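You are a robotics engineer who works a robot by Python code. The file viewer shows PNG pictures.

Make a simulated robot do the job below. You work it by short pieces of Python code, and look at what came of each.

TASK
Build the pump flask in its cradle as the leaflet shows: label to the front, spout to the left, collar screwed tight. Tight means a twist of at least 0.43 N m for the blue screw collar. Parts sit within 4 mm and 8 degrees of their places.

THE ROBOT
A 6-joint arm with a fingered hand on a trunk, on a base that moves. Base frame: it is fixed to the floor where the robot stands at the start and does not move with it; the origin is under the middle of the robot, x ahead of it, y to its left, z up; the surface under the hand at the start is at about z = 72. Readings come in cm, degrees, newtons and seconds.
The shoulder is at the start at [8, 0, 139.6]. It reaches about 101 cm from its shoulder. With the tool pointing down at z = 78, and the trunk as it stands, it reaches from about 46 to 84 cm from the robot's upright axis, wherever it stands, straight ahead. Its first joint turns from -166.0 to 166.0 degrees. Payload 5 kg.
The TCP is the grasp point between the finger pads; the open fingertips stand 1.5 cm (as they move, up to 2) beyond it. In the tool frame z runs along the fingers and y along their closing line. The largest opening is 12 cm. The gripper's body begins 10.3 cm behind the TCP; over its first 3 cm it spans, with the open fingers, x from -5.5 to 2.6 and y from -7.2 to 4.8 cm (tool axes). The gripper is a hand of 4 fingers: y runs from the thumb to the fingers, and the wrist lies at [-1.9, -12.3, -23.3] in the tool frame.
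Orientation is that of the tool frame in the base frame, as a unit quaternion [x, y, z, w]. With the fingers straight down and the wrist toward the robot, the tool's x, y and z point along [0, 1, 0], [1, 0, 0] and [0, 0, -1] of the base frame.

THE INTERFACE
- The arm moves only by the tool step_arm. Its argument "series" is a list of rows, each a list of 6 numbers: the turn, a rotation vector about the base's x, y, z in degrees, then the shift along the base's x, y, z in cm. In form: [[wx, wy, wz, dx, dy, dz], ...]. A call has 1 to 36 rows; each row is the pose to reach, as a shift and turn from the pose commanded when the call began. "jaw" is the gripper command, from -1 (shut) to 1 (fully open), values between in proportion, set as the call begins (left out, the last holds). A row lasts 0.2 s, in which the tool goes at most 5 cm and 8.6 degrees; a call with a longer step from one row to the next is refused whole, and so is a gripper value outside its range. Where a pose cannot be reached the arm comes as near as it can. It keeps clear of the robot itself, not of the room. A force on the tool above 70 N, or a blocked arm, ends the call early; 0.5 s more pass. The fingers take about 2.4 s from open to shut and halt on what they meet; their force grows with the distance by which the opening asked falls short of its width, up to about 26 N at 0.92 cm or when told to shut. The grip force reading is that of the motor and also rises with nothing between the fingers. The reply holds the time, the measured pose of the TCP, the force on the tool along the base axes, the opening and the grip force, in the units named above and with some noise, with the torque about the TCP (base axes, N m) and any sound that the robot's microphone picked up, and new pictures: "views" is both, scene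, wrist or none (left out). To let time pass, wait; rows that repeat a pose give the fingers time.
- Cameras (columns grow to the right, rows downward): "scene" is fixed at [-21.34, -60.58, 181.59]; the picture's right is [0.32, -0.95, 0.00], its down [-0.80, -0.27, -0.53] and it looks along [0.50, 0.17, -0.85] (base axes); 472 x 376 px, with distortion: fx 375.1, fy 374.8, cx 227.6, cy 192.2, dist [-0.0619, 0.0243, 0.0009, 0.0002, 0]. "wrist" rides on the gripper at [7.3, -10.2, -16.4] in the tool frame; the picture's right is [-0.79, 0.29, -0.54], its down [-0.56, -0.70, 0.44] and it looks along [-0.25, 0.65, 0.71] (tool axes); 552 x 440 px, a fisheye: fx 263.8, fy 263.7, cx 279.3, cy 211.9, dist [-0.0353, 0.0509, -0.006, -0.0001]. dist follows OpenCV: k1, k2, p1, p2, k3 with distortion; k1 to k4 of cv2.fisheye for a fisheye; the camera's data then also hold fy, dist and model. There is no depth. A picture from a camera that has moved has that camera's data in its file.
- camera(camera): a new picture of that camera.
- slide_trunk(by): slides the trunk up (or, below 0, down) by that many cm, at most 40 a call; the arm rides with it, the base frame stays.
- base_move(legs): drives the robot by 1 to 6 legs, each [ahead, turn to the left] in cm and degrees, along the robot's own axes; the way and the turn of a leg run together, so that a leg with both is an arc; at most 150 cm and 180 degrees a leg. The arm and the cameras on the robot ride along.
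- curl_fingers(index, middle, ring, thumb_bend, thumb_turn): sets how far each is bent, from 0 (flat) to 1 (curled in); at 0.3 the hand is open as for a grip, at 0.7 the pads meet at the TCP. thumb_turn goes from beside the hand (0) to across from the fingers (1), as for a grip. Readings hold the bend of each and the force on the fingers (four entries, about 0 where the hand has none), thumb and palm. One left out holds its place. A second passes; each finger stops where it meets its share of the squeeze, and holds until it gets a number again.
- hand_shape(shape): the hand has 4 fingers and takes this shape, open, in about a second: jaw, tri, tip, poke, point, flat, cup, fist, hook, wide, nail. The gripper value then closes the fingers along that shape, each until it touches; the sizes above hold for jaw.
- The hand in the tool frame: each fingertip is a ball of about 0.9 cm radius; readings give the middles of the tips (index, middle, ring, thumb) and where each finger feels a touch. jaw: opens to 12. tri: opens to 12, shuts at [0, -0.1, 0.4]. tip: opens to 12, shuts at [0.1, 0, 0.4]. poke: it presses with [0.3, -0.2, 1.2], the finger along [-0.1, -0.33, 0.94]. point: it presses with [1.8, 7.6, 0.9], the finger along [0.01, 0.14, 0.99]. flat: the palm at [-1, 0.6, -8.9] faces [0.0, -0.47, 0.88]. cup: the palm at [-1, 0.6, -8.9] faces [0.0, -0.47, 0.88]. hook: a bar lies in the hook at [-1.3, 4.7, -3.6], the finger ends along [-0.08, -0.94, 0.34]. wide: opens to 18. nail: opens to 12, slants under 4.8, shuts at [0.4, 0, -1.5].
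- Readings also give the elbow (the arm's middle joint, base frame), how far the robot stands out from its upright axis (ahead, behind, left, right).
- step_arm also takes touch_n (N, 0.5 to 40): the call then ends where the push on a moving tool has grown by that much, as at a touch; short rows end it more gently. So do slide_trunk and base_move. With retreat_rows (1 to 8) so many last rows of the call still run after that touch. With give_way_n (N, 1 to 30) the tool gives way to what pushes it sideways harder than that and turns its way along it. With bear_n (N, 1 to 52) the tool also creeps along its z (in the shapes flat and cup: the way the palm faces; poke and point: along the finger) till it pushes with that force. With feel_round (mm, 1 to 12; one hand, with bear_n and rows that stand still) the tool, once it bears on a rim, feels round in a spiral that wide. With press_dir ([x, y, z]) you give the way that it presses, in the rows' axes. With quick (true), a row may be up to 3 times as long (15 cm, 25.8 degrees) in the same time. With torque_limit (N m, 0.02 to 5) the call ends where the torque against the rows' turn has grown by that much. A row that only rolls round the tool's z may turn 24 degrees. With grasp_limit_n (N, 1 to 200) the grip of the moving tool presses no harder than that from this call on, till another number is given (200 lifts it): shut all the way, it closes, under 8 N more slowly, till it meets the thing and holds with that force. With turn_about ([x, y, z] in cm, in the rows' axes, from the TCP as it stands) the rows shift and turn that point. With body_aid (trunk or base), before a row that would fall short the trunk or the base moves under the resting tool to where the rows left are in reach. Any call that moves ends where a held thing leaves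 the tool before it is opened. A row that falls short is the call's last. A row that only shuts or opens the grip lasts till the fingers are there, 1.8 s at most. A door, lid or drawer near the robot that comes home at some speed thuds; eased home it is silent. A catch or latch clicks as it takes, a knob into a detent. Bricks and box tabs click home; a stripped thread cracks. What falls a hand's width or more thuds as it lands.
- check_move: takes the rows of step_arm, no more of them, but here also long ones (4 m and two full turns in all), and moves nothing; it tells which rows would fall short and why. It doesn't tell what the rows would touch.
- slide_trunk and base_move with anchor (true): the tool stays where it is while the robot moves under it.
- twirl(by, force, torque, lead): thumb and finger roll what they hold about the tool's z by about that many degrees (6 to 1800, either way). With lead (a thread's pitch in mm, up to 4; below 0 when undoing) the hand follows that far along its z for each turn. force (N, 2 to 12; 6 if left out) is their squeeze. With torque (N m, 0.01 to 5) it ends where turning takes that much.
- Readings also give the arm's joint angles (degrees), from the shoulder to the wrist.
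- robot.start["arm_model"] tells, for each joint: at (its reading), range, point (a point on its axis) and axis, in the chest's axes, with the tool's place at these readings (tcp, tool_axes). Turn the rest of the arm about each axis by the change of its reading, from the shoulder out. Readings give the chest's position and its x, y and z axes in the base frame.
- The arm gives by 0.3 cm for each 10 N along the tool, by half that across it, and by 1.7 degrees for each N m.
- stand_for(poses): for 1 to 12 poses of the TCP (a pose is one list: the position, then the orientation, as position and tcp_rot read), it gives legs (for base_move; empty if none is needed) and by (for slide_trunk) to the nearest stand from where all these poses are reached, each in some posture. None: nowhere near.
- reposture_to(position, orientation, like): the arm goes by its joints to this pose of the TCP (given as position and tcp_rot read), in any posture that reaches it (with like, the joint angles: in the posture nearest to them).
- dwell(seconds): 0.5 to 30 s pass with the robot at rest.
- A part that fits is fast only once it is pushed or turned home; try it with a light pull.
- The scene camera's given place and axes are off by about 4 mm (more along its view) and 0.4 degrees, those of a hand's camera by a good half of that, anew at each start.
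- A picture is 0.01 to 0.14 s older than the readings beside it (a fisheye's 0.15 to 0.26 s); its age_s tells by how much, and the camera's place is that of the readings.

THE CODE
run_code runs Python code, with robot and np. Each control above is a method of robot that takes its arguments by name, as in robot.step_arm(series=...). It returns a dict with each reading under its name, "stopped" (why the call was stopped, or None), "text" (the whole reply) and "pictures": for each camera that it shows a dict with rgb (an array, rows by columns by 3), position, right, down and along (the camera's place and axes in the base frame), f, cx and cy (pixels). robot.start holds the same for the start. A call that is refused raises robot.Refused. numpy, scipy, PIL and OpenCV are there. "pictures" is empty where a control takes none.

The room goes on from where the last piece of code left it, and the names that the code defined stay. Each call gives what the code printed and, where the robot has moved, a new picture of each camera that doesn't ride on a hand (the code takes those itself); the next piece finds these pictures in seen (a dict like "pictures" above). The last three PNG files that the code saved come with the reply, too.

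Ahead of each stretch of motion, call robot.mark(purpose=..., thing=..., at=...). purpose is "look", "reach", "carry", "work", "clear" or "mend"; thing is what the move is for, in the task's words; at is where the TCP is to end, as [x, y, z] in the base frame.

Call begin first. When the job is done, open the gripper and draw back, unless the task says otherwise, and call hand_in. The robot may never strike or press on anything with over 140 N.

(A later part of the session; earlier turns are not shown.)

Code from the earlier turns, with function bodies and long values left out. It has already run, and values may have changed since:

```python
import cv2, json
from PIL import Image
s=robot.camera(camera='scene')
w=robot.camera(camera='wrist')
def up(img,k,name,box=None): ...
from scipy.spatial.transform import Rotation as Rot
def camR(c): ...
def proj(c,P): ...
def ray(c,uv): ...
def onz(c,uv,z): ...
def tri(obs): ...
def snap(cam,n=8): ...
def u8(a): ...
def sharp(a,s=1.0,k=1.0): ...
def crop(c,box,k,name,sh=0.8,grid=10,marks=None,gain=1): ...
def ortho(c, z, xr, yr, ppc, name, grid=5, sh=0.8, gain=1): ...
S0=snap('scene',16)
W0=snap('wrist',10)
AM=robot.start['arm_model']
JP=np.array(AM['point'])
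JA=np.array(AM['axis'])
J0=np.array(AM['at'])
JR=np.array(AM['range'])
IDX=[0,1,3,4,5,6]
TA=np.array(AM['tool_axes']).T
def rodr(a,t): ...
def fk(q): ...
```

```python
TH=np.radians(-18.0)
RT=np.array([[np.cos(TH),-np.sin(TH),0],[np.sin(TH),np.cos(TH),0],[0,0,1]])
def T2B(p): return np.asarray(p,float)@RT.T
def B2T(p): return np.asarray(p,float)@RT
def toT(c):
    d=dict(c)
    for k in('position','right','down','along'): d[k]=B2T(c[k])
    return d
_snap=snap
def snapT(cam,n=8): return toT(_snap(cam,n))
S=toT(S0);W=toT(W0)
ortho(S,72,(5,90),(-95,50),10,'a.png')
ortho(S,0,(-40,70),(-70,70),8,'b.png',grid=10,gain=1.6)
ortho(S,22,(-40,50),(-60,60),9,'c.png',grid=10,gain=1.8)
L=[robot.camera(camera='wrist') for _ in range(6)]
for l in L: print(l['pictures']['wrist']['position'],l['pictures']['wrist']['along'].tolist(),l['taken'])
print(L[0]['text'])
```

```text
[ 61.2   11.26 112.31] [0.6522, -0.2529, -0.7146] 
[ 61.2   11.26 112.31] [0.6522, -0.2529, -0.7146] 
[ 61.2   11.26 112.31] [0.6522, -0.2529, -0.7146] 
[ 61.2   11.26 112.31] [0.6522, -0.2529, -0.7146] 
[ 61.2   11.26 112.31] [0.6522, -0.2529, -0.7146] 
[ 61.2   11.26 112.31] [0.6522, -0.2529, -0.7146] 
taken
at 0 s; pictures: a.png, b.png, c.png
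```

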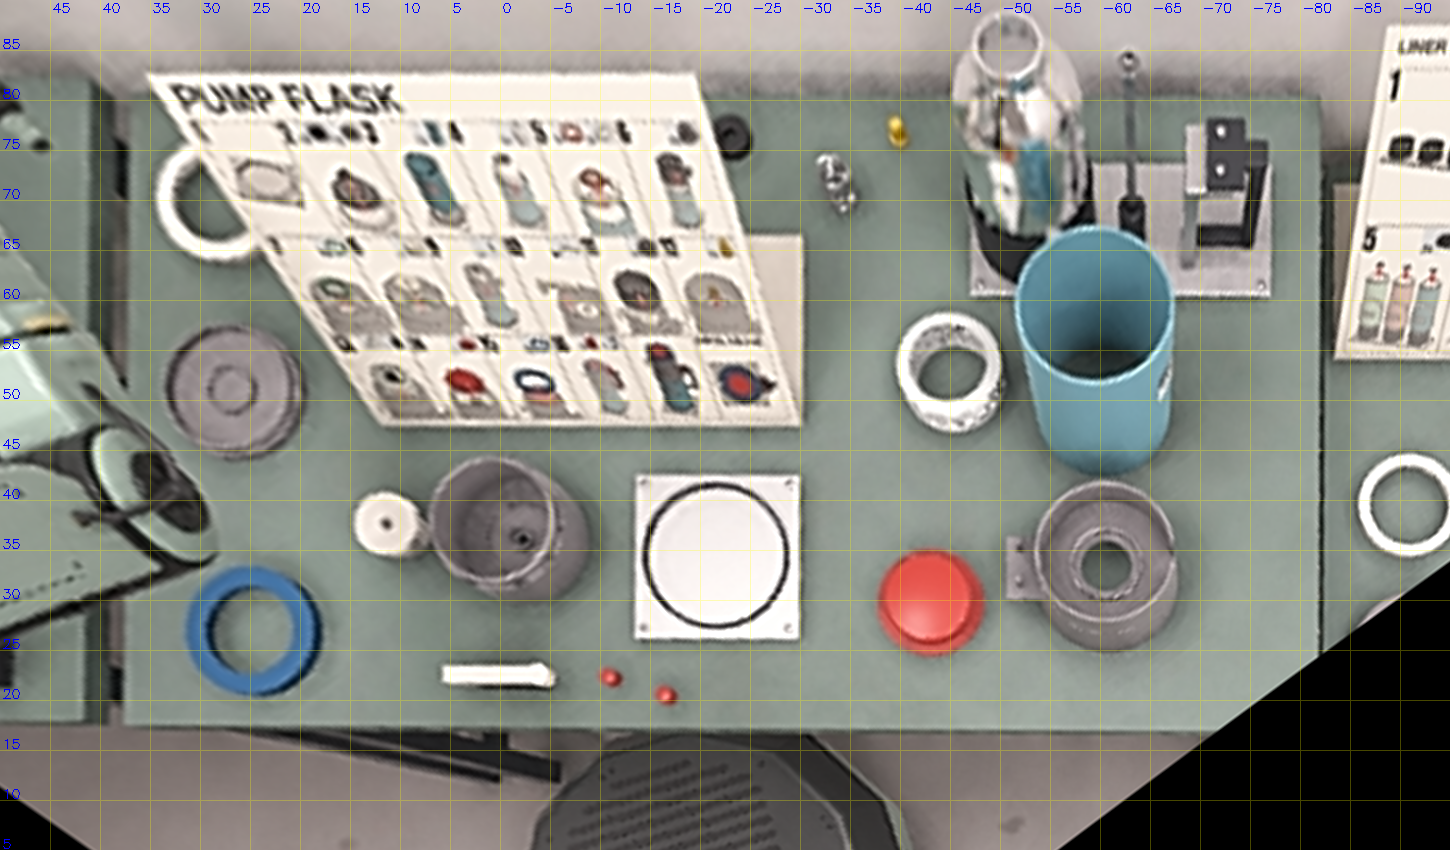

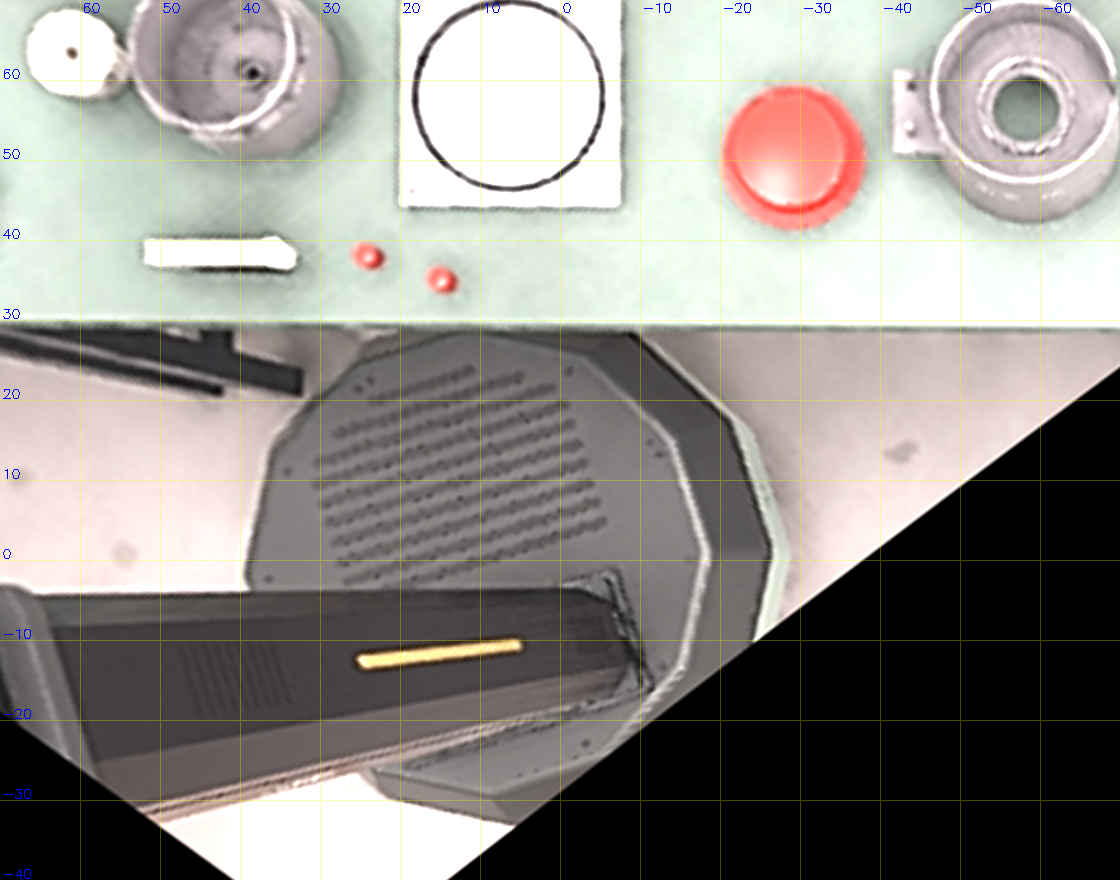

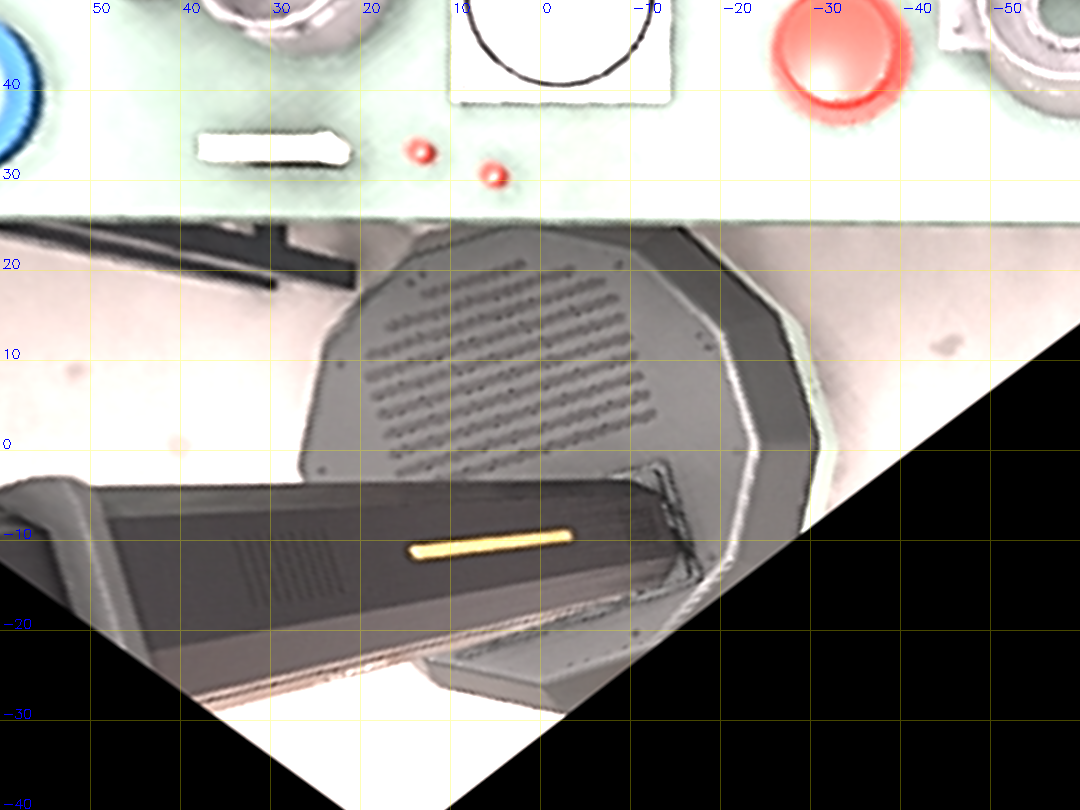

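```python
def Rz(a): return Rot.from_euler('z',a,degrees=True).as_matrix()
def Rx(a): return Rot.from_euler('x',a,degrees=True).as_matrix()
def Ry(a): return Rot.from_euler('y',a,degrees=True).as_matrix()
RD=np.array([[0,1,0],[1,0,0],[0,0,-1.]])
def ORI(psi,tx=0,ty=0): return Rz(psi)@RD@Rx(tx)@Ry(ty)   # bench frame; psi = heading of tool +y
CAMP=np.array([7.3,-10.2,-16.4])
R0=RT.T@Rot.from_quat(robot.start['tcp_rot']).as_matrix()
_Rb=RD@np.eye(3)
CAMR=camR(W0)@Rot.from_quat(robot.start['tcp_rot']).as_matrix()  # rows: right,down,along in tool
print(CAMR.round(4).tolist(), (W0['position']-np.array(robot.start['position']))@Rot.from_quat(robot.start['tcp_rot']).as_matrix())
def wcam(p,R):
    c={k:W0[k] for k in('f','fy','cx','cy','dist','model')}
    M=CAMR@R.T; c.update(position=np.asarray(p)+R@CAMP,right=M[0],down=M[1],along=M[2]); return c
class St: pass
st=St()
def upd(r):
    st.r=r; st.p=B2T(r['position']); st.R=RT.T@Rot.from_quat(r['tcp_rot']).as_matrix()
    st.q=np.array(r['joint angles'],float); ch=B2T(r['chest position']); st.base=np.array([ch[0],ch[1],r['robot x, y, heading'][2]+18,ch[2]])
    st.F=B2T(r['ft_force']); st.M=B2T(r['ft_torque']); return r
upd(robot.start); st.cp=st.p.copy(); st.cR=st.R.copy()
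def fkT(q,base):
    p,R,pts,ax=fk(q); Rb=Rz(base[2]); o=np.array([base[0],base[1],base[3]])
    return Rb@p+o,Rb@R,pts@Rb.T+o,ax@Rb.T
WR=np.array([-1.95,-12.3,-23.3])
def ik(p,R,base,q0,it=40):
    q=np.array(q0,float)
    for _ in range(it):
        pp,RR,pts,ax=fkT(q,base)
        e=np.r_[np.asarray(p)-pp,30*Rot.from_matrix(R@RR.T).as_rotvec()]
        if np.linalg.norm(e)<0.01: break
        J=np.array([np.r_[np.cross(a,pp-o),30*a] for a,o in zip(ax,pts)]).T
        dq=np.degrees(np.linalg.solve(J.T@J+0.3*np.eye(6),J.T@e)); m=abs(dq).max()
        if m>20: dq*=20/m
        q[IDX]+=dq; q=np.clip(q,JR[:,0],JR[:,1])
    return q,np.linalg.norm(e)
def ikall(p,R,base):
    # closed form, elbow down, both wrist flips
    Rb=Rz(base[2]); o=np.array([base[0],base[1],base[3]])
    w=Rb.T@(np.asarray(p)+R@WR-o)-np.array([8,0,0]); Rl=Rb.T@R
    out=[]
    q1=-np.degrees(np.arctan2(w[1],w[0])); r=np.hypot(w[0],w[1]); d=np.hypot(r,w[2])
    a=np.hypot(3.87,40.7); b=np.hypot(3.87,33.98); cb=(d*d-a*a-b*b)/(2*a*b)
    if abs(cb)>1: return out
    g=np.arccos(cb); q2=np.degrees(np.arctan2(r,-w[2])-np.arctan2(b*np.sin(g),a+b*np.cos(g))-np.arctan2(3.87,40.7))
    q3=np.degrees(g+np.arctan2(3.87,40.7)+np.arctan2(3.87,33.98))
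    R3=Rz(-q1)@Ry(-(q2+q3)); M=R3.T@Rl@RZERO.T
    e=Rot.from_matrix(M).as_euler('ZYZ',degrees=True)
    wr=lambda x:(x+180)%360-180
    for (a1,a2,a3) in ((e[0],e[1],e[2]),(wr(e[0]+180),-e[1],wr(e[2]+180))):
        out.append(np.array([q1,q2,0,q3,-a1,-a2,-a3]))
    return out
RZERO=fk(np.zeros(7))[1]
print(ikall(st.p,st.R,st.base),st.q)
def handsph(opening=12):
    h=opening/2+0.9; L=[]
    for x in(0.8,-1.4,-3.6):
        L+=[[x,h,0.4,1.0],[x,0.75*h+2.2,-2.5,1.2],[x,0.4*h+4,-5.5,1.3],[x,3.6,-8.8,1.6]]
    L+=[[0,-h,0.2,1.0],[0,-0.7*h-2,-2.5,1.3],[0,-0.4*h-3.4,-5.5,1.6],[0,-4.7,-9,2.2]]
    for x in(0,-3):
        L+=[[x,0.8,-11,2.8],[x,-2.5,-13,3.0]]
    L+=[[-1.9,-5.5,-15,4.3],[-1.9,-8,-17.6,4.3],[7.3,-10.6,-17,2.3],[4,-9.5,-17,2.0]]
    return np.array(L)
def armsph(q,base,opening=12):
    p,R,pts,ax=fkT(q,base); sh,el,f0,wr=pts[1],pts[2],pts[3],pts[4]; L=[]
    for t in np.linspace(0.1,1,7): L.append(np.r_[sh+(el-sh)*t,8-2*t])
    for s_ in(-3.5,3.5): L.append(np.r_[el+ax[2]*s_,5.5])
    for t in np.linspace(-0.3,1,9): L.append(np.r_[f0+(wr-f0)*t,5.0 if t<0.1 else 4.5])
    for s_ in(-2.5,2.5): L.append(np.r_[wr+ax[4]*s_,4.2])
    H=handsph(opening); H[:,:3]=H[:,:3]@R.T+p
    return np.array(L),H
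A,H=armsph(st.q,st.base)
o=crop(S,(0,0,200,170),6,None)
for s_ in np.r_[A,H]:
    uv=proj(S,s_[:3]); d=(s_[:3]-S['position'])@S['along']
    cv2.circle(o,(int(uv[0]*6),int(uv[1]*6)),int(s_[3]/d*375*6*1.05),(255,0,0),1)
Image.fromarray(o).save('a.png')
```

```text
[[-0.7894, 0.2885, -0.5419], [-0.5598, -0.7006, 0.4424], [-0.252, 0.6526, 0.7146]] [  7.34 -10.22 -16.33]
[array([ -2.24,  24.51,   0.  ,  98.34,  -1.46, -85.88,   2.05]), array([  -2.24,   24.51,    0.  ,   98.34,  178.54,   85.88, -177.95])] [ -2.2  24.5   0.   98.3  -1.3 -85.8   1.8]
at 0 s; pictures: a.png
```

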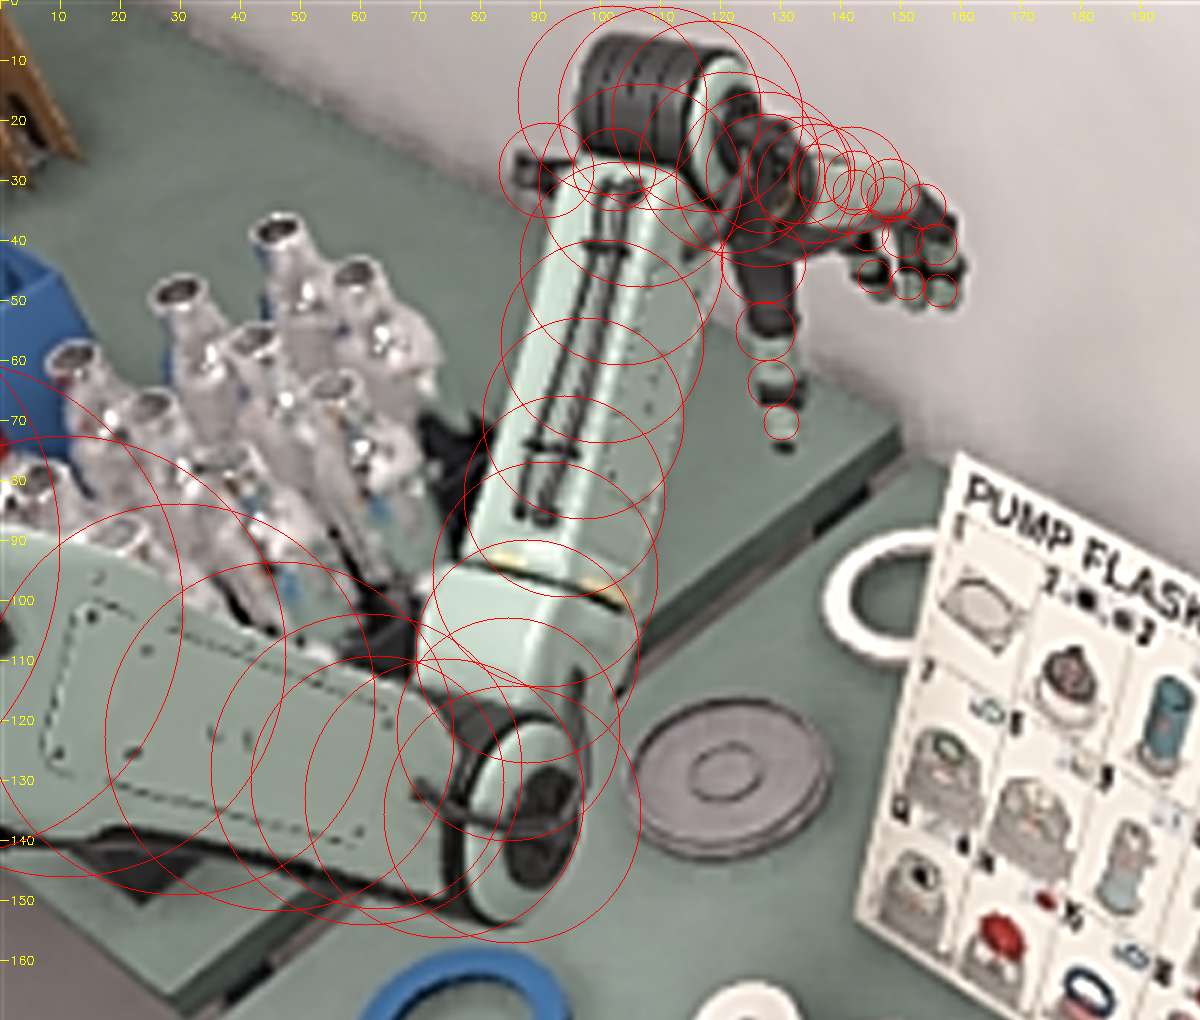

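```python
from scipy.spatial.transform import Slerp
from scipy.ndimage import gaussian_filter1d
ZT=72.0
CYL={'jacket':[49.5,-60,6.8,90.2],'liner':[66.8,-53,6.5,96],'tube':[67,-63,1.2,94.5],'handle':[67,-71,6,87],
 'shoulder':[31.3,-60.4,7.2,79],'shbr':[31.3,-52.5,3.5,77],'tape':[51.8,-45.5,5.2,76],'button':[29.2,-43.2,5.3,75.5],'head':[35.3,-2.3,6.8,80],'stopper':[36,9,3.4,76.5],
 'collar':[26.6,24.5,6.6,74],'spring':[70,-34,1.6,77],'valve':[75.8,-40,1.1,74.3],'plate':[50.8,26.6,6.8,73.2],'bottles':[52,62,19,98]}
def dists(Sp,skip=()):
    P=Sp[:,:3];r=Sp[:,3];D={}
    D['table']=np.hypot(np.maximum(17.3-P[:,0],0),np.maximum(P[:,2]-ZT,0))-r
    D['wall']=81.8-P[:,0]-r
    a=np.array([47.5,72]);b=np.array([63.0,97.7]);ab=b-a;Q=P[:,[0,2]]
    t=np.clip((Q-a)@ab/(ab@ab),0,1);d2=np.linalg.norm(Q-a-t[:,None]*ab,axis=1)
    dv=np.maximum(np.maximum(P[:,1]-11.8,-30.2-P[:,1]),0);D['leaflet']=np.hypot(d2,dv)-r-0.2
    for k,(u,v,rr,zt) in CYL.items():
        D[k]=np.hypot(np.maximum(np.hypot(P[:,0]-u,P[:,1]-v)-rr,0),np.maximum(P[:,2]-zt,0))-r
    return {k:float(v.min()) for k,v in D.items() if k not in skip}
def colclear(A,base):
    Q=(A[:,:3]-[base[0],base[1],0])@Rz(base[2])
    return float((np.hypot(np.maximum(Q[:,0]+5.5,0),np.maximum(abs(Q[:,1])-9,0))-A[:,3]).min())
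def inrange(q): return bool(np.all(q>=JR[:,0]-1e-6) and np.all(q<=JR[:,1]+1e-6))
def pick_ik(p,R,base,qn):
    L=[q for q in ikall(p,R,base)]
    if not L: return None
    return min(L,key=lambda q:abs(q-qn).max())
def evalpose(p,R,base=None,qn=None,opening=12,skip=()):
    base=st.base if base is None else base; qn=st.q if qn is None else qn
    q=pick_ik(p,R,base,qn)
    if q is None: return None
    A,H=armsph(q,base,opening); da=dists(A,skip);dh=dists(H,skip)
    ka=min(da,key=da.get);kh=min(dh,key=dh.get)
    return dict(q=q.round(0),ok=inrange(q),arm=(ka,round(da[ka],1)),hand=(kh,round(dh[kh],1)),col=round(colclear(A,base),1))
def mkpath(wps,v=4.0,w=7.0,sm=1.2,p0=None,R0=None):
    P=[st.cp if p0 is None else np.array(p0,float)]+[np.array(x[0],float) for x in wps]; Rs=[st.cR if R0 is None else R0]+[x[1] for x in wps]
    T=[0]
    for i in range(1,len(P)):
        vv=wps[i-1][2] if len(wps[i-1])>2 else v
        T.append(T[-1]+max(np.linalg.norm(P[i]-P[i-1])/vv,np.degrees(Rot.from_matrix(Rs[i]@Rs[i-1].T).magnitude())/w,1e-3))
    T=np.array(T); pad=2.0*sm; n=max(1,int(np.ceil(T[-1]+2*pad*0.75)))
    dt=0.05; tt=np.arange(-3*sm-1,T[-1]+3*sm+1,dt); tc=np.clip(tt,0,T[-1])
    PP=np.stack([np.interp(tc,T,np.array(P)[:,k]) for k in range(3)],1)
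    QQ=Slerp(T,Rot.from_matrix(Rs))(tc).as_quat()
    for i in range(1,len(QQ)):
        if QQ[i]@QQ[i-1]<0: QQ[i]*=-1
    if sm>0:
        PP=gaussian_filter1d(PP,sm/dt,axis=0,mode='nearest',truncate=2.0);QQ=gaussian_filter1d(QQ,sm/dt,axis=0,mode='nearest',truncate=2.0)
    ts=np.linspace(-pad*0.75,T[-1]+pad*0.75,n+1)[1:]
    out=[(np.array([np.interp(t,tt,PP[:,k]) for k in range(3)]),Rot.from_quat([np.interp(t,tt,QQ[:,k]) for k in range(4)]).as_matrix()) for t in ts]
    out[-1]=(P[-1],Rs[-1]); return out
def chk(path,base=None,opening=12,skip=(),held=None,q0=None,pr=True):
    base=st.base if base is None else base; q=st.q.copy() if q0 is None else q0; worst={}; col=99; bad=[]; mj=0; Q=[]
    for i,(p,R) in enumerate(path):
        qn=pick_ik(p,R,base,q)
        if qn is None: bad.append(i); continue
        if not inrange(qn): bad.append(i)
        mj=max(mj,abs(qn-q).max()); q=qn; Q.append(q); A,H=armsph(q,base,opening); col=min(col,colclear(A,base))
        G=[('arm',A),('hand',H)]
        if held is not None:
            X=np.array(held,float).copy(); X[:,:3]=X[:,:3]@R.T+p; G.append(('held',X))
        for nm,X in G:
            for k,d in dists(X,skip).items():
                if d<worst.get((nm,k),(99,))[0]: worst[(nm,k)]=(round(d,1),i)
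    wl=sorted(worst.items(),key=lambda x:x[1][0])[:5]
    if pr: print('rows',len(path),'bad',bad,'col',round(col,1),'maxdq',round(mj,1),'qend',q.round(0),'\n  ',wl)
    return dict(bad=bad,col=col,mj=mj,q=q,worst=wl,Q=np.array(Q))
def rows_of(path,cp=None,cR=None):
    cp=st.cp if cp is None else cp;cR=st.cR if cR is None else cR
    return [[float(x) for x in np.r_[T2B(np.degrees(Rot.from_matrix(R@cR.T).as_rotvec())),T2B(p-cp)].round(4)] for p,R in path]
def psi_of(R): return np.degrees(np.arctan2(R[1,1],R[0,1]))
def show(r=None):
    r=st.r if r is None else r
    print('t%.1f'%r['clock'],'p',st.p,'psi %.1f'%psi_of(st.R),'z',st.R[:,2].round(3).tolist(),'F',st.F,'M',st.M,'w',r['gripper_width'],'g',r['gripper_force'],'ff',r['finger forces'],'stop:',r['stopped'],'|',{k:r[k] for k in r if 'sound' in k})
def run(path,**kw):
    if 'press_dir' in kw: kw['press_dir']=[float(x) for x in T2B(kw['press_dir'])]
    n=len(path); k=int(np.ceil(n/36)); sz=int(np.ceil(n/k))
    for i in range(0,n,sz):
        seg=path[i:i+sz]; r=robot.step_arm(series=rows_of(seg),**kw); upd(r)
        if r['stopped'] or any(x in kw for x in('bear_n','give_way_n')):
            st.cp=st.p.copy();st.cR=st.R.copy()
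            if r['stopped']: break
        else: st.cp=np.array(seg[-1][0],float);st.cR=seg[-1][1]
        kw.pop('jaw',None)
    show(); return r
def mark(purpose,thing,at): robot.mark(purpose=purpose,thing=thing,at=[round(float(x),1) for x in T2B(at)])
def trunk(by,**kw):
    z0=st.base[3]; r=upd(robot.slide_trunk(by=by,**kw)); st.cp=st.p.copy(); st.cR=st.R.copy(); show(); print(st.base); return r
HM=np.zeros((440,552),np.uint8)
cv2.fillPoly(HM,[np.array([(275,195),(300,168),(340,140),(370,135),(430,165),(490,185),(552,205),(552,440),(485,405),(460,365),(415,335),(392,285),(320,335),(280,360),(228,364),(238,318),(274,292),(296,250),(312,228),(290,226)])],1)
yy,xx=np.mgrid[:440,:552]; HM[np.hypot(xx-279,yy-212)>295]=1
def vis(c,P):
    uv=proj(c,P); ok=(uv[:,0]>4)&(uv[:,0]<548)&(uv[:,1]>4)&(uv[:,1]<436)
    ii=np.clip(uv.round().astype(int),0,[551,439]); return ok&(HM[ii[:,1],ii[:,0]]==0)
LO=np.array([47.5,11.8,72.]);LU=np.array([15.5,0,25.7]);LV=np.array([0,-42.,0])
def leaf(a,b): return LO+np.multiply.outer(a,LV)+np.multiply.outer(b,LU)
def score(p,R,a0,a1):
    c=wcam(p,R); a,b=[x.ravel() for x in np.meshgrid(np.linspace(a0,a1,4),np.linspace(0.03,0.86,4))]
    if not vis(c,leaf(a,b)).all(): return 0
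    u0=proj(c,leaf(a,b));du=(proj(c,leaf(a+1/42,b))-u0);dv=(proj(c,leaf(a,b+1/30))-u0)
    return np.linalg.svd(np.stack([du,dv],-1),compute_uv=False)[:,1].min()
rng=np.random.default_rng(0); base=st.base.copy(); base[3]=155
for a0,a1 in((0.02,0.5),(0.5,0.98)):
    best=[]
    for _ in range(14000):
        p=np.array([rng.uniform(35,58),rng.uniform(-45,15),rng.uniform(82,105)]);o=(rng.uniform(-70,10),rng.uniform(-35,25),rng.uniform(-30,30));R=ORI(*o)
        s_=score(p,R,a0,a1)
        if s_>5:
            e=evalpose(p,R,base)
            if e and e['ok'] and e['col']>2 and e['arm'][1]>4 and e['hand'][1]>4: best.append((round(s_,1),p,np.round(o),e))
    for b in sorted(best,key=lambda x:-x[0])[:5]: print(b)
```

```text
(np.float64(6.4), array([ 36.74, -13.29,  91.3 ]), array([-29., -25.,  10.]), {'q': array([ 72., -32.,   0., 109.,  61., -34., -62.]), 'ok': True, 'arm': ('head', 24.6), 'hand': ('head', 7.5), 'col': 3.1})
(np.float64(6.3), array([ 38.8 , -12.33,  94.26]), array([-29., -32.,  17.]), {'q': array([ 74., -32.,   0., 108.,  76., -39., -73.]), 'ok': True, 'arm': ('head', 24.0), 'hand': ('head', 9.5), 'col': 3.5})
(np.float64(6.3), array([ 36.35, -14.2 ,  92.15]), array([-43., -26.,  25.]), {'q': array([ 80., -32.,   0., 106.,  74., -38., -64.]), 'ok': True, 'arm': ('head', 23.9), 'hand': ('head', 8.1), 'col': 4.9})
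(np.float64(6.1), array([ 46.36, -15.26,  87.96]), array([-27., -31.,  28.]), {'q': array([ 71., -14.,   0.,  83.,  86., -46., -78.]), 'ok': True, 'arm': ('head', 16.6), 'hand': ('leaflet', 4.8), 'col': 2.7})
(np.float64(6.1), array([ 37.5 , -17.57,  90.13]), array([-19., -24.,   3.]), {'q': array([ 79., -25.,   0., 105.,  59., -45., -71.]), 'ok': True, 'arm': ('head', 25.0), 'hand': ('head', 9.0), 'col': 2.8})
(np.float64(7.3), array([ 42.14, -32.14,  87.03]), array([-23., -23.,   3.]), {'q': array([ 82.,  -5.,   0.,  84.,  58., -44., -71.]), 'ok': True, 'arm': ('button', 24.8), 'hand': ('leaflet', 7.8), 'col': 4.6})
(np.float64(6.8), array([ 39.52, -31.16,  84.2 ]), array([-31., -11.,  18.]), {'q': array([ 86.,  -1.,   0.,  79.,  51., -55., -54.]), 'ok': True, 'arm': ('button', 23.6), 'hand': ('leaflet', 8.0), 'col': 4.7})
(np.float64(6.7), array([ 43.08, -28.28,  85.72]), array([-30., -18.,  12.]), {'q': array([ 78.,  -7.,   0.,  85.,  53., -43., -56.]), 'ok': True, 'arm': ('head', 24.6), 'hand': ('leaflet', 5.5), 'col': 4.3})
(np.float64(6.6), array([ 36.43, -31.31,  87.02]), array([-49., -14.,  27.]), {'q': array([ 92.,  -9.,   0.,  87.,  57., -50., -46.]), 'ok': True, 'arm': ('table', 25.1), 'hand': ('button', 11.5), 'col': 4.6})
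(np.float64(6.6), array([ 35.63, -34.73,  86.51]), array([-29., -12.,   7.]), {'q': array([ 90.,  -3.,   0.,  87.,  45., -55., -58.]), 'ok': True, 'arm': ('button', 27.3), 'hand': ('button', 10.4), 'col': 4.5})
at 0 s; pictures: none, as the robot has not moved
```

```python
def drive(legs,**kw):
    r=upd(robot.base_move(legs=legs,**kw)); st.cp=st.p.copy(); st.cR=st.R.copy(); show(); print('base',st.base); return r
mark('look','leaflet',[47.7,19.6,96])
drive([[-20,0]])
def optpose(a0,a1,b0,b1,base,x0,n=2500):
    a,b=[x.ravel() for x in np.meshgrid(np.linspace(a0,a1,4),np.linspace(b0,b1,4))]
    P0,P1,P2=leaf(a,b),leaf(a+1/42,b),leaf(a,b+1/30)
    def f(x):
        p=x[:3];R=ORI(*x[3:]);c=wcam(p,R);v=vis(c,P0)
        if not v.all(): return v.mean()-1
        u0=proj(c,P0);sv=np.linalg.svd(np.stack([proj(c,P1)-u0,proj(c,P2)-u0],-1),compute_uv=False)[:,1]
        e=evalpose(p,R,base)
        if not(e and e['ok'] and e['col']>3 and e['arm'][1]>4 and e['hand'][1]>3.5): return 0
        return 0.5*sv.min()+0.5*sv.mean()-0.01*np.abs(x[4:]).sum()
    x=np.array(x0,float);fx=f(x)
    for i in range(n):
        y=x+rng.normal(size=6)*np.array([2,2,2,6,6,6])*(1.5 if i<n/3 else 0.5);fy=f(y)
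        if fy>fx:x,fx=y,fy
    return x,fx
LP=[]
for a0,a1 in((0.02,0.35),(0.33,0.67),(0.65,0.98)):
    x,fx=optpose(a0,a1,0.03,0.86,st.base,[44,11.8-42*(a0+a1)/2-10,88,-30,-15,5]);LP.append(x);print(x,fx,evalpose(x[:3],ORI(*x[3:])))
```

```text
t1.6 p [46.51 19.29 96.1 ] psi 17.9 z [0.004, -0.0, -1.0] F [-0.48 -0.15 -0.6 ] M [ 0.04 -0.09  0.  ] w 11.96 g 0.0 ff [0.0, 0.0, 0.0, 0.0, 0.1, 0.0] stop: None | {}
base [-20.3   -6.65  18.3  139.68]
[ 46.26  -8.76  87.18 -32.62 -20.66  -2.77] 8.582148081441106 {'q': array([ 11.,   6.,   0.,  99., -40., -62.,  44.]), 'ok': True, 'arm': ('head', 19.0), 'hand': ('head', 3.6), 'col': 6.5}
[ 45.39 -21.94  84.91 -36.85 -25.77   4.63] 9.00409472747565 {'q': array([ 30.,   2.,   0.,  96., -29., -41.,  37.]), 'ok': True, 'arm': ('head', 15.5), 'hand': ('leaflet', 3.9), 'col': 6.2}
[ 50.99 -35.06  81.13 -32.52 -23.44  14.12] 10.223987096450278 {'q': array([ 50.,  18.,   0.,  68.,  24., -27., -12.]), 'ok': True, 'arm': ('button', 16.5), 'hand': ('leaflet', 3.7), 'col': 6.8}
at 2 s; pictures: scene
```

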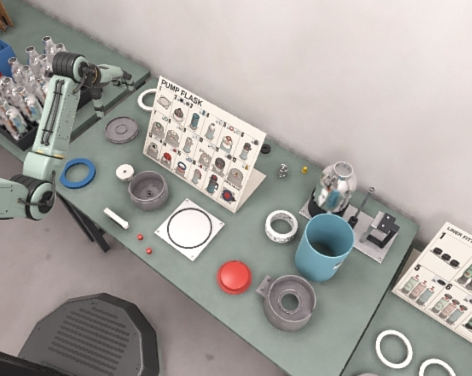

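```python
WS={}
def wshot(name,n=8):
    c=snapT('wrist',n); c['p']=st.p.copy(); c['R']=st.R.copy(); c['cp']=st.cp.copy(); c['cR']=st.cR.copy(); c['q']=st.q.copy(); c['base']=st.base.copy(); WS[name]=c; return c
def leafview(c,a0,a1,b0,b1,ppc,name,sh=1.5):
    a,b=np.meshgrid(np.linspace(a0,a1,int((a1-a0)*42*ppc)),np.linspace(b1,b0,int((b1-b0)*30*ppc)))
    uv=proj(c,leaf(a,b)).astype(np.float32)
    o=u8(cv2.remap(sharp(c['rgb'],1.0,sh),uv[...,0],uv[...,1],cv2.INTER_LANCZOS4))
    if name: Image.fromarray(o).save(name)
    return o
S1=snapT('scene',12); wshot('w1')
x=LP[0]; path=mkpath([([41,6,93],ORI(-10,-10,0)),(x[:3],ORI(*x[3:]))]); e=chk(path)
print(robot.check_move(series=rows_of(path))['text'])
if not e['bad'] and e['worst'][0][1][0]>2.5:
    mark('look','leaflet',x[:3]); run(path); c=wshot('L0',12)
    crop(c,(0,0,552,440),2.4,'a.png',grid=0); leafview(c,0,0.52,0,0.92,50,'b.png')
crop(WS['w1'],(0,0,552,440),2.4,'c.png',grid=20)
```

```text
rows 12 bad [] col 6.4 maxdq 5.1 qend [ 11.   6.   0.  99. -40. -62.  44.] 
   [(('hand', 'leaflet'), (3.6, 11)), (('hand', 'head'), (3.6, 11)), (('hand', 'table'), (11.6, 11)), (('hand', 'stopper'), (11.6, 7)), (('arm', 'head'), (19.0, 11))]
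every row is in reach
fingertips at the last pose, as now bent (base frame): [[46.2, -27.2, 89.1], [44.6, -28.7, 89.1], [42.8, -29.9, 89.7], [37.4, -17.8, 84.5]]
t4.4 p [46.26 -8.9  87.04] psi -32.4 z [0.273, -0.229, -0.934] F [-0.79  0.16  0.8 ] M [0.02 0.02 0.02] w 11.96 g 0.2 ff [0.0, 0.0, 0.0, 0.0, 0.1, 0.0] stop: None | {}
at 4 s; pictures: scene, a.png, b.png, c.png
```

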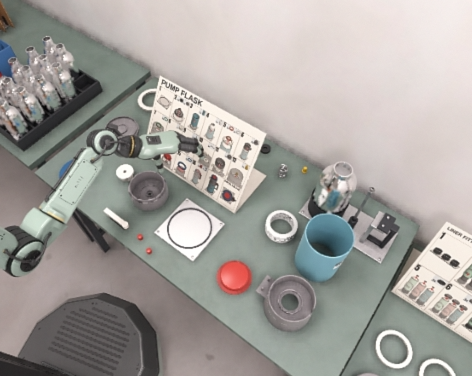

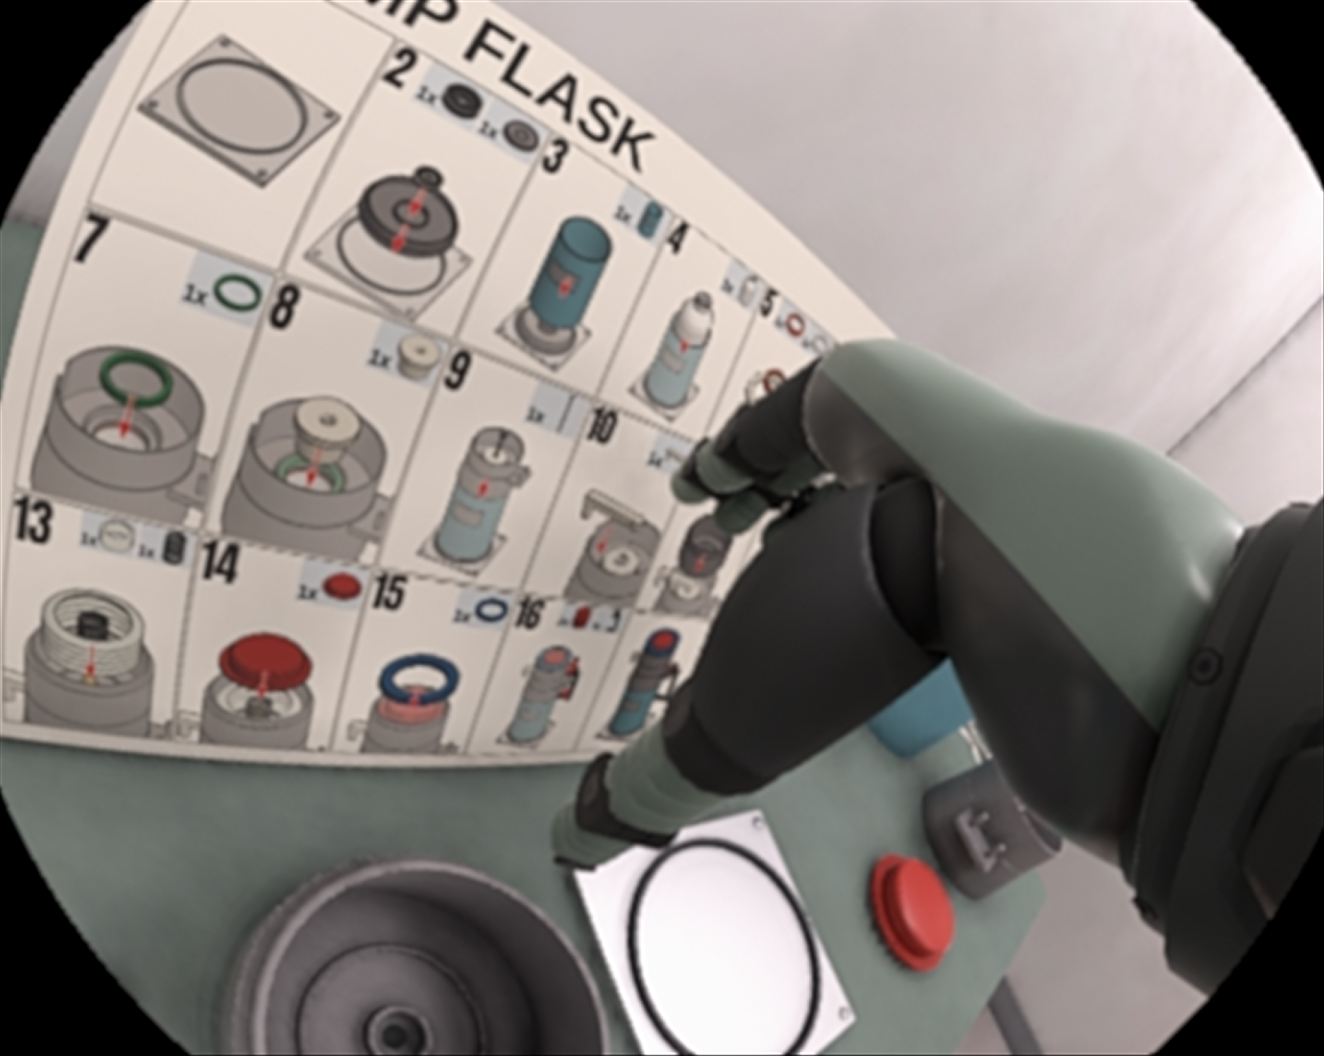

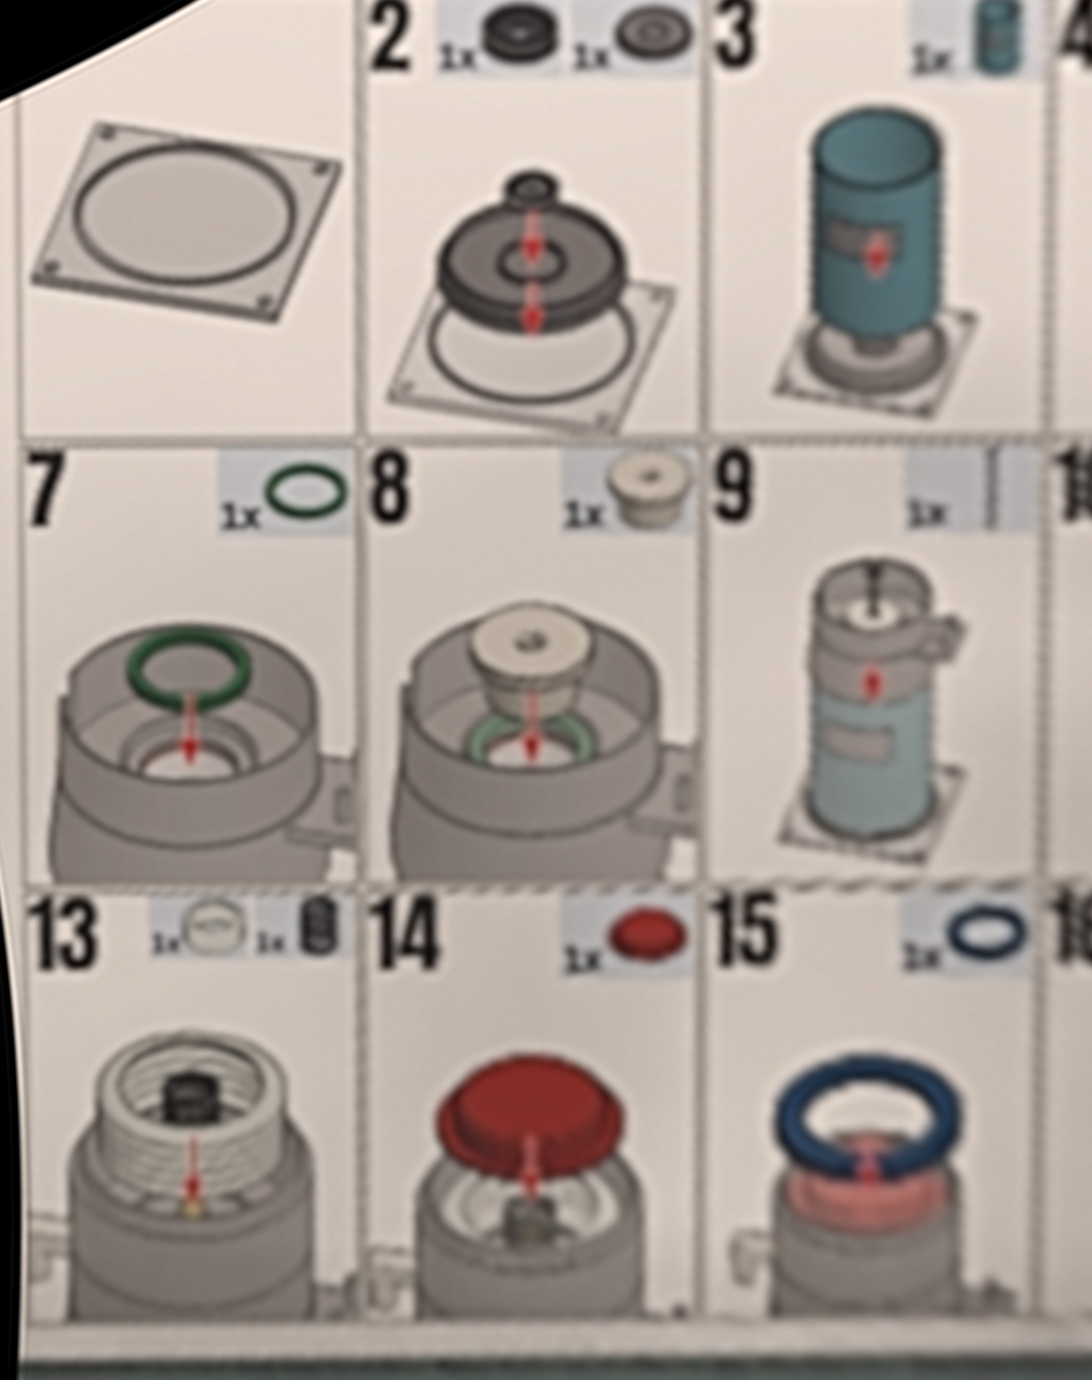

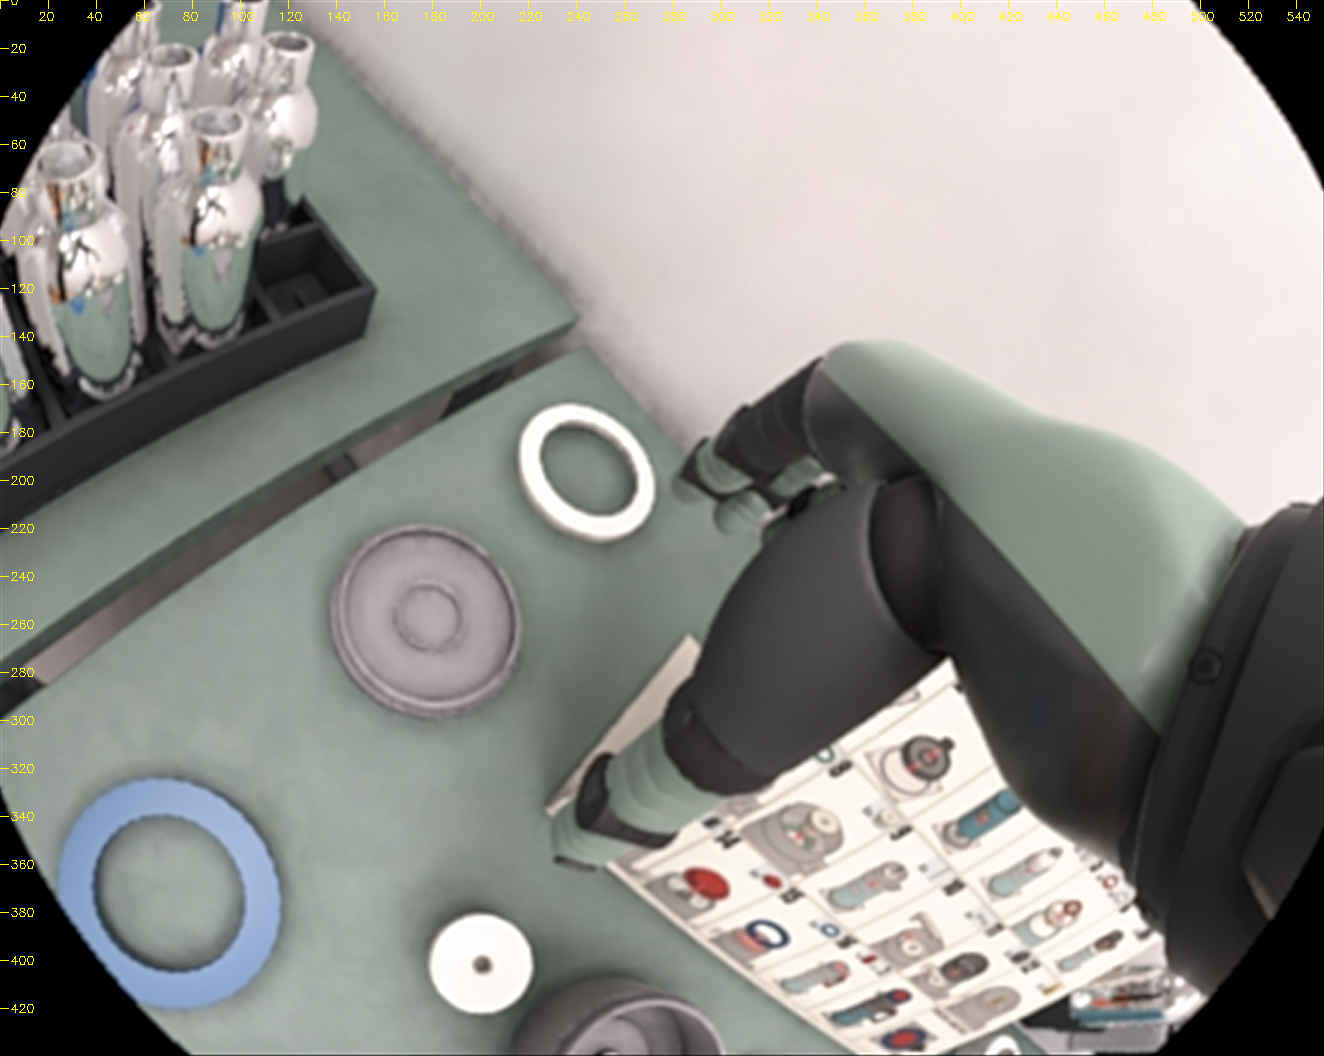

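```python
def go(wps,minclr=1.5,opening=12,skip=(),held=None,v=4.0,w=7.0,sm=1.2,**kw):
    path=mkpath(wps,v=v,w=w,sm=sm); e=chk(path,opening=opening,skip=skip,held=held)
    if e['bad'] or e['worst'][0][1][0]<minclr or e['mj']>35: raise RuntimeError('path check failed')
    for i in range(0,len(path),36):
        t=robot.check_move(series=rows_of(path[i:i+36]))['text'] if i==0 else 'every row is in reach'
        if 'every row is in reach' not in t: print(t); raise RuntimeError('check_move failed')
    return run(path,**kw)
x=LP[1]; mark('look','leaflet',x[:3]); go([(x[:3],ORI(*x[3:]))]); c=wshot('L1',12); leafview(c,0.33,0.84,0,0.94,50,'a.png')
x=LP[2]; mark('look','leaflet',x[:3]); go([([46.5,-31,83.5],ORI(-34,-25,10)),(x[:3],ORI(*x[3:]))]); c=wshot('L2',12); leafview(c,0.49,1.0,0,0.94,50,'b.png')
crop(c,(0,0,552,440),2.4,'c.png',grid=20)
```

```text
rows 7 bad [] col 6.1 maxdq 5.6 qend [ 30.   2.   0.  97. -28. -41.  37.] 
   [(('hand', 'head'), (3.2, 1)), (('hand', 'leaflet'), (3.6, 0)), (('hand', 'table'), (8.7, 6)), (('hand', 'stopper'), (13.6, 0)), (('hand', 'tape'), (15.4, 6))]
t6.2 p [ 45.49 -21.95  84.92] psi -37.0 z [0.396, -0.193, -0.898] F [ 1.3 -0.1 -0.2] M [0. 0. 0.] w 11.96 g 0.1 ff [0.1, 0.1, 0.0, 0.1, 0.1, 0.0] stop: None | {}
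rows 8 bad [] col 6.2 maxdq 11.7 qend [ 50.  18.   0.  69.  24. -28. -12.] 
   [(('hand', 'leaflet'), (2.3, 3)), (('hand', 'table'), (5.2, 7)), (('hand', 'tape'), (5.7, 7)), (('hand', 'liner'), (9.0, 7)), (('hand', 'head'), (9.3, 0))]
t8.3 p [ 51.22 -35.1   80.92] psi -32.4 z [0.456, -0.001, -0.89] F [-0.14 -1.52  0.4 ] M [ 0.01 -0.01  0.  ] w 11.96 g 0.0 ff [0.1, 0.1, 0.1, 0.1, 0.1, 0.1] stop: None | {}
at 8 s; pictures: scene, a.png, b.png, c.png
```

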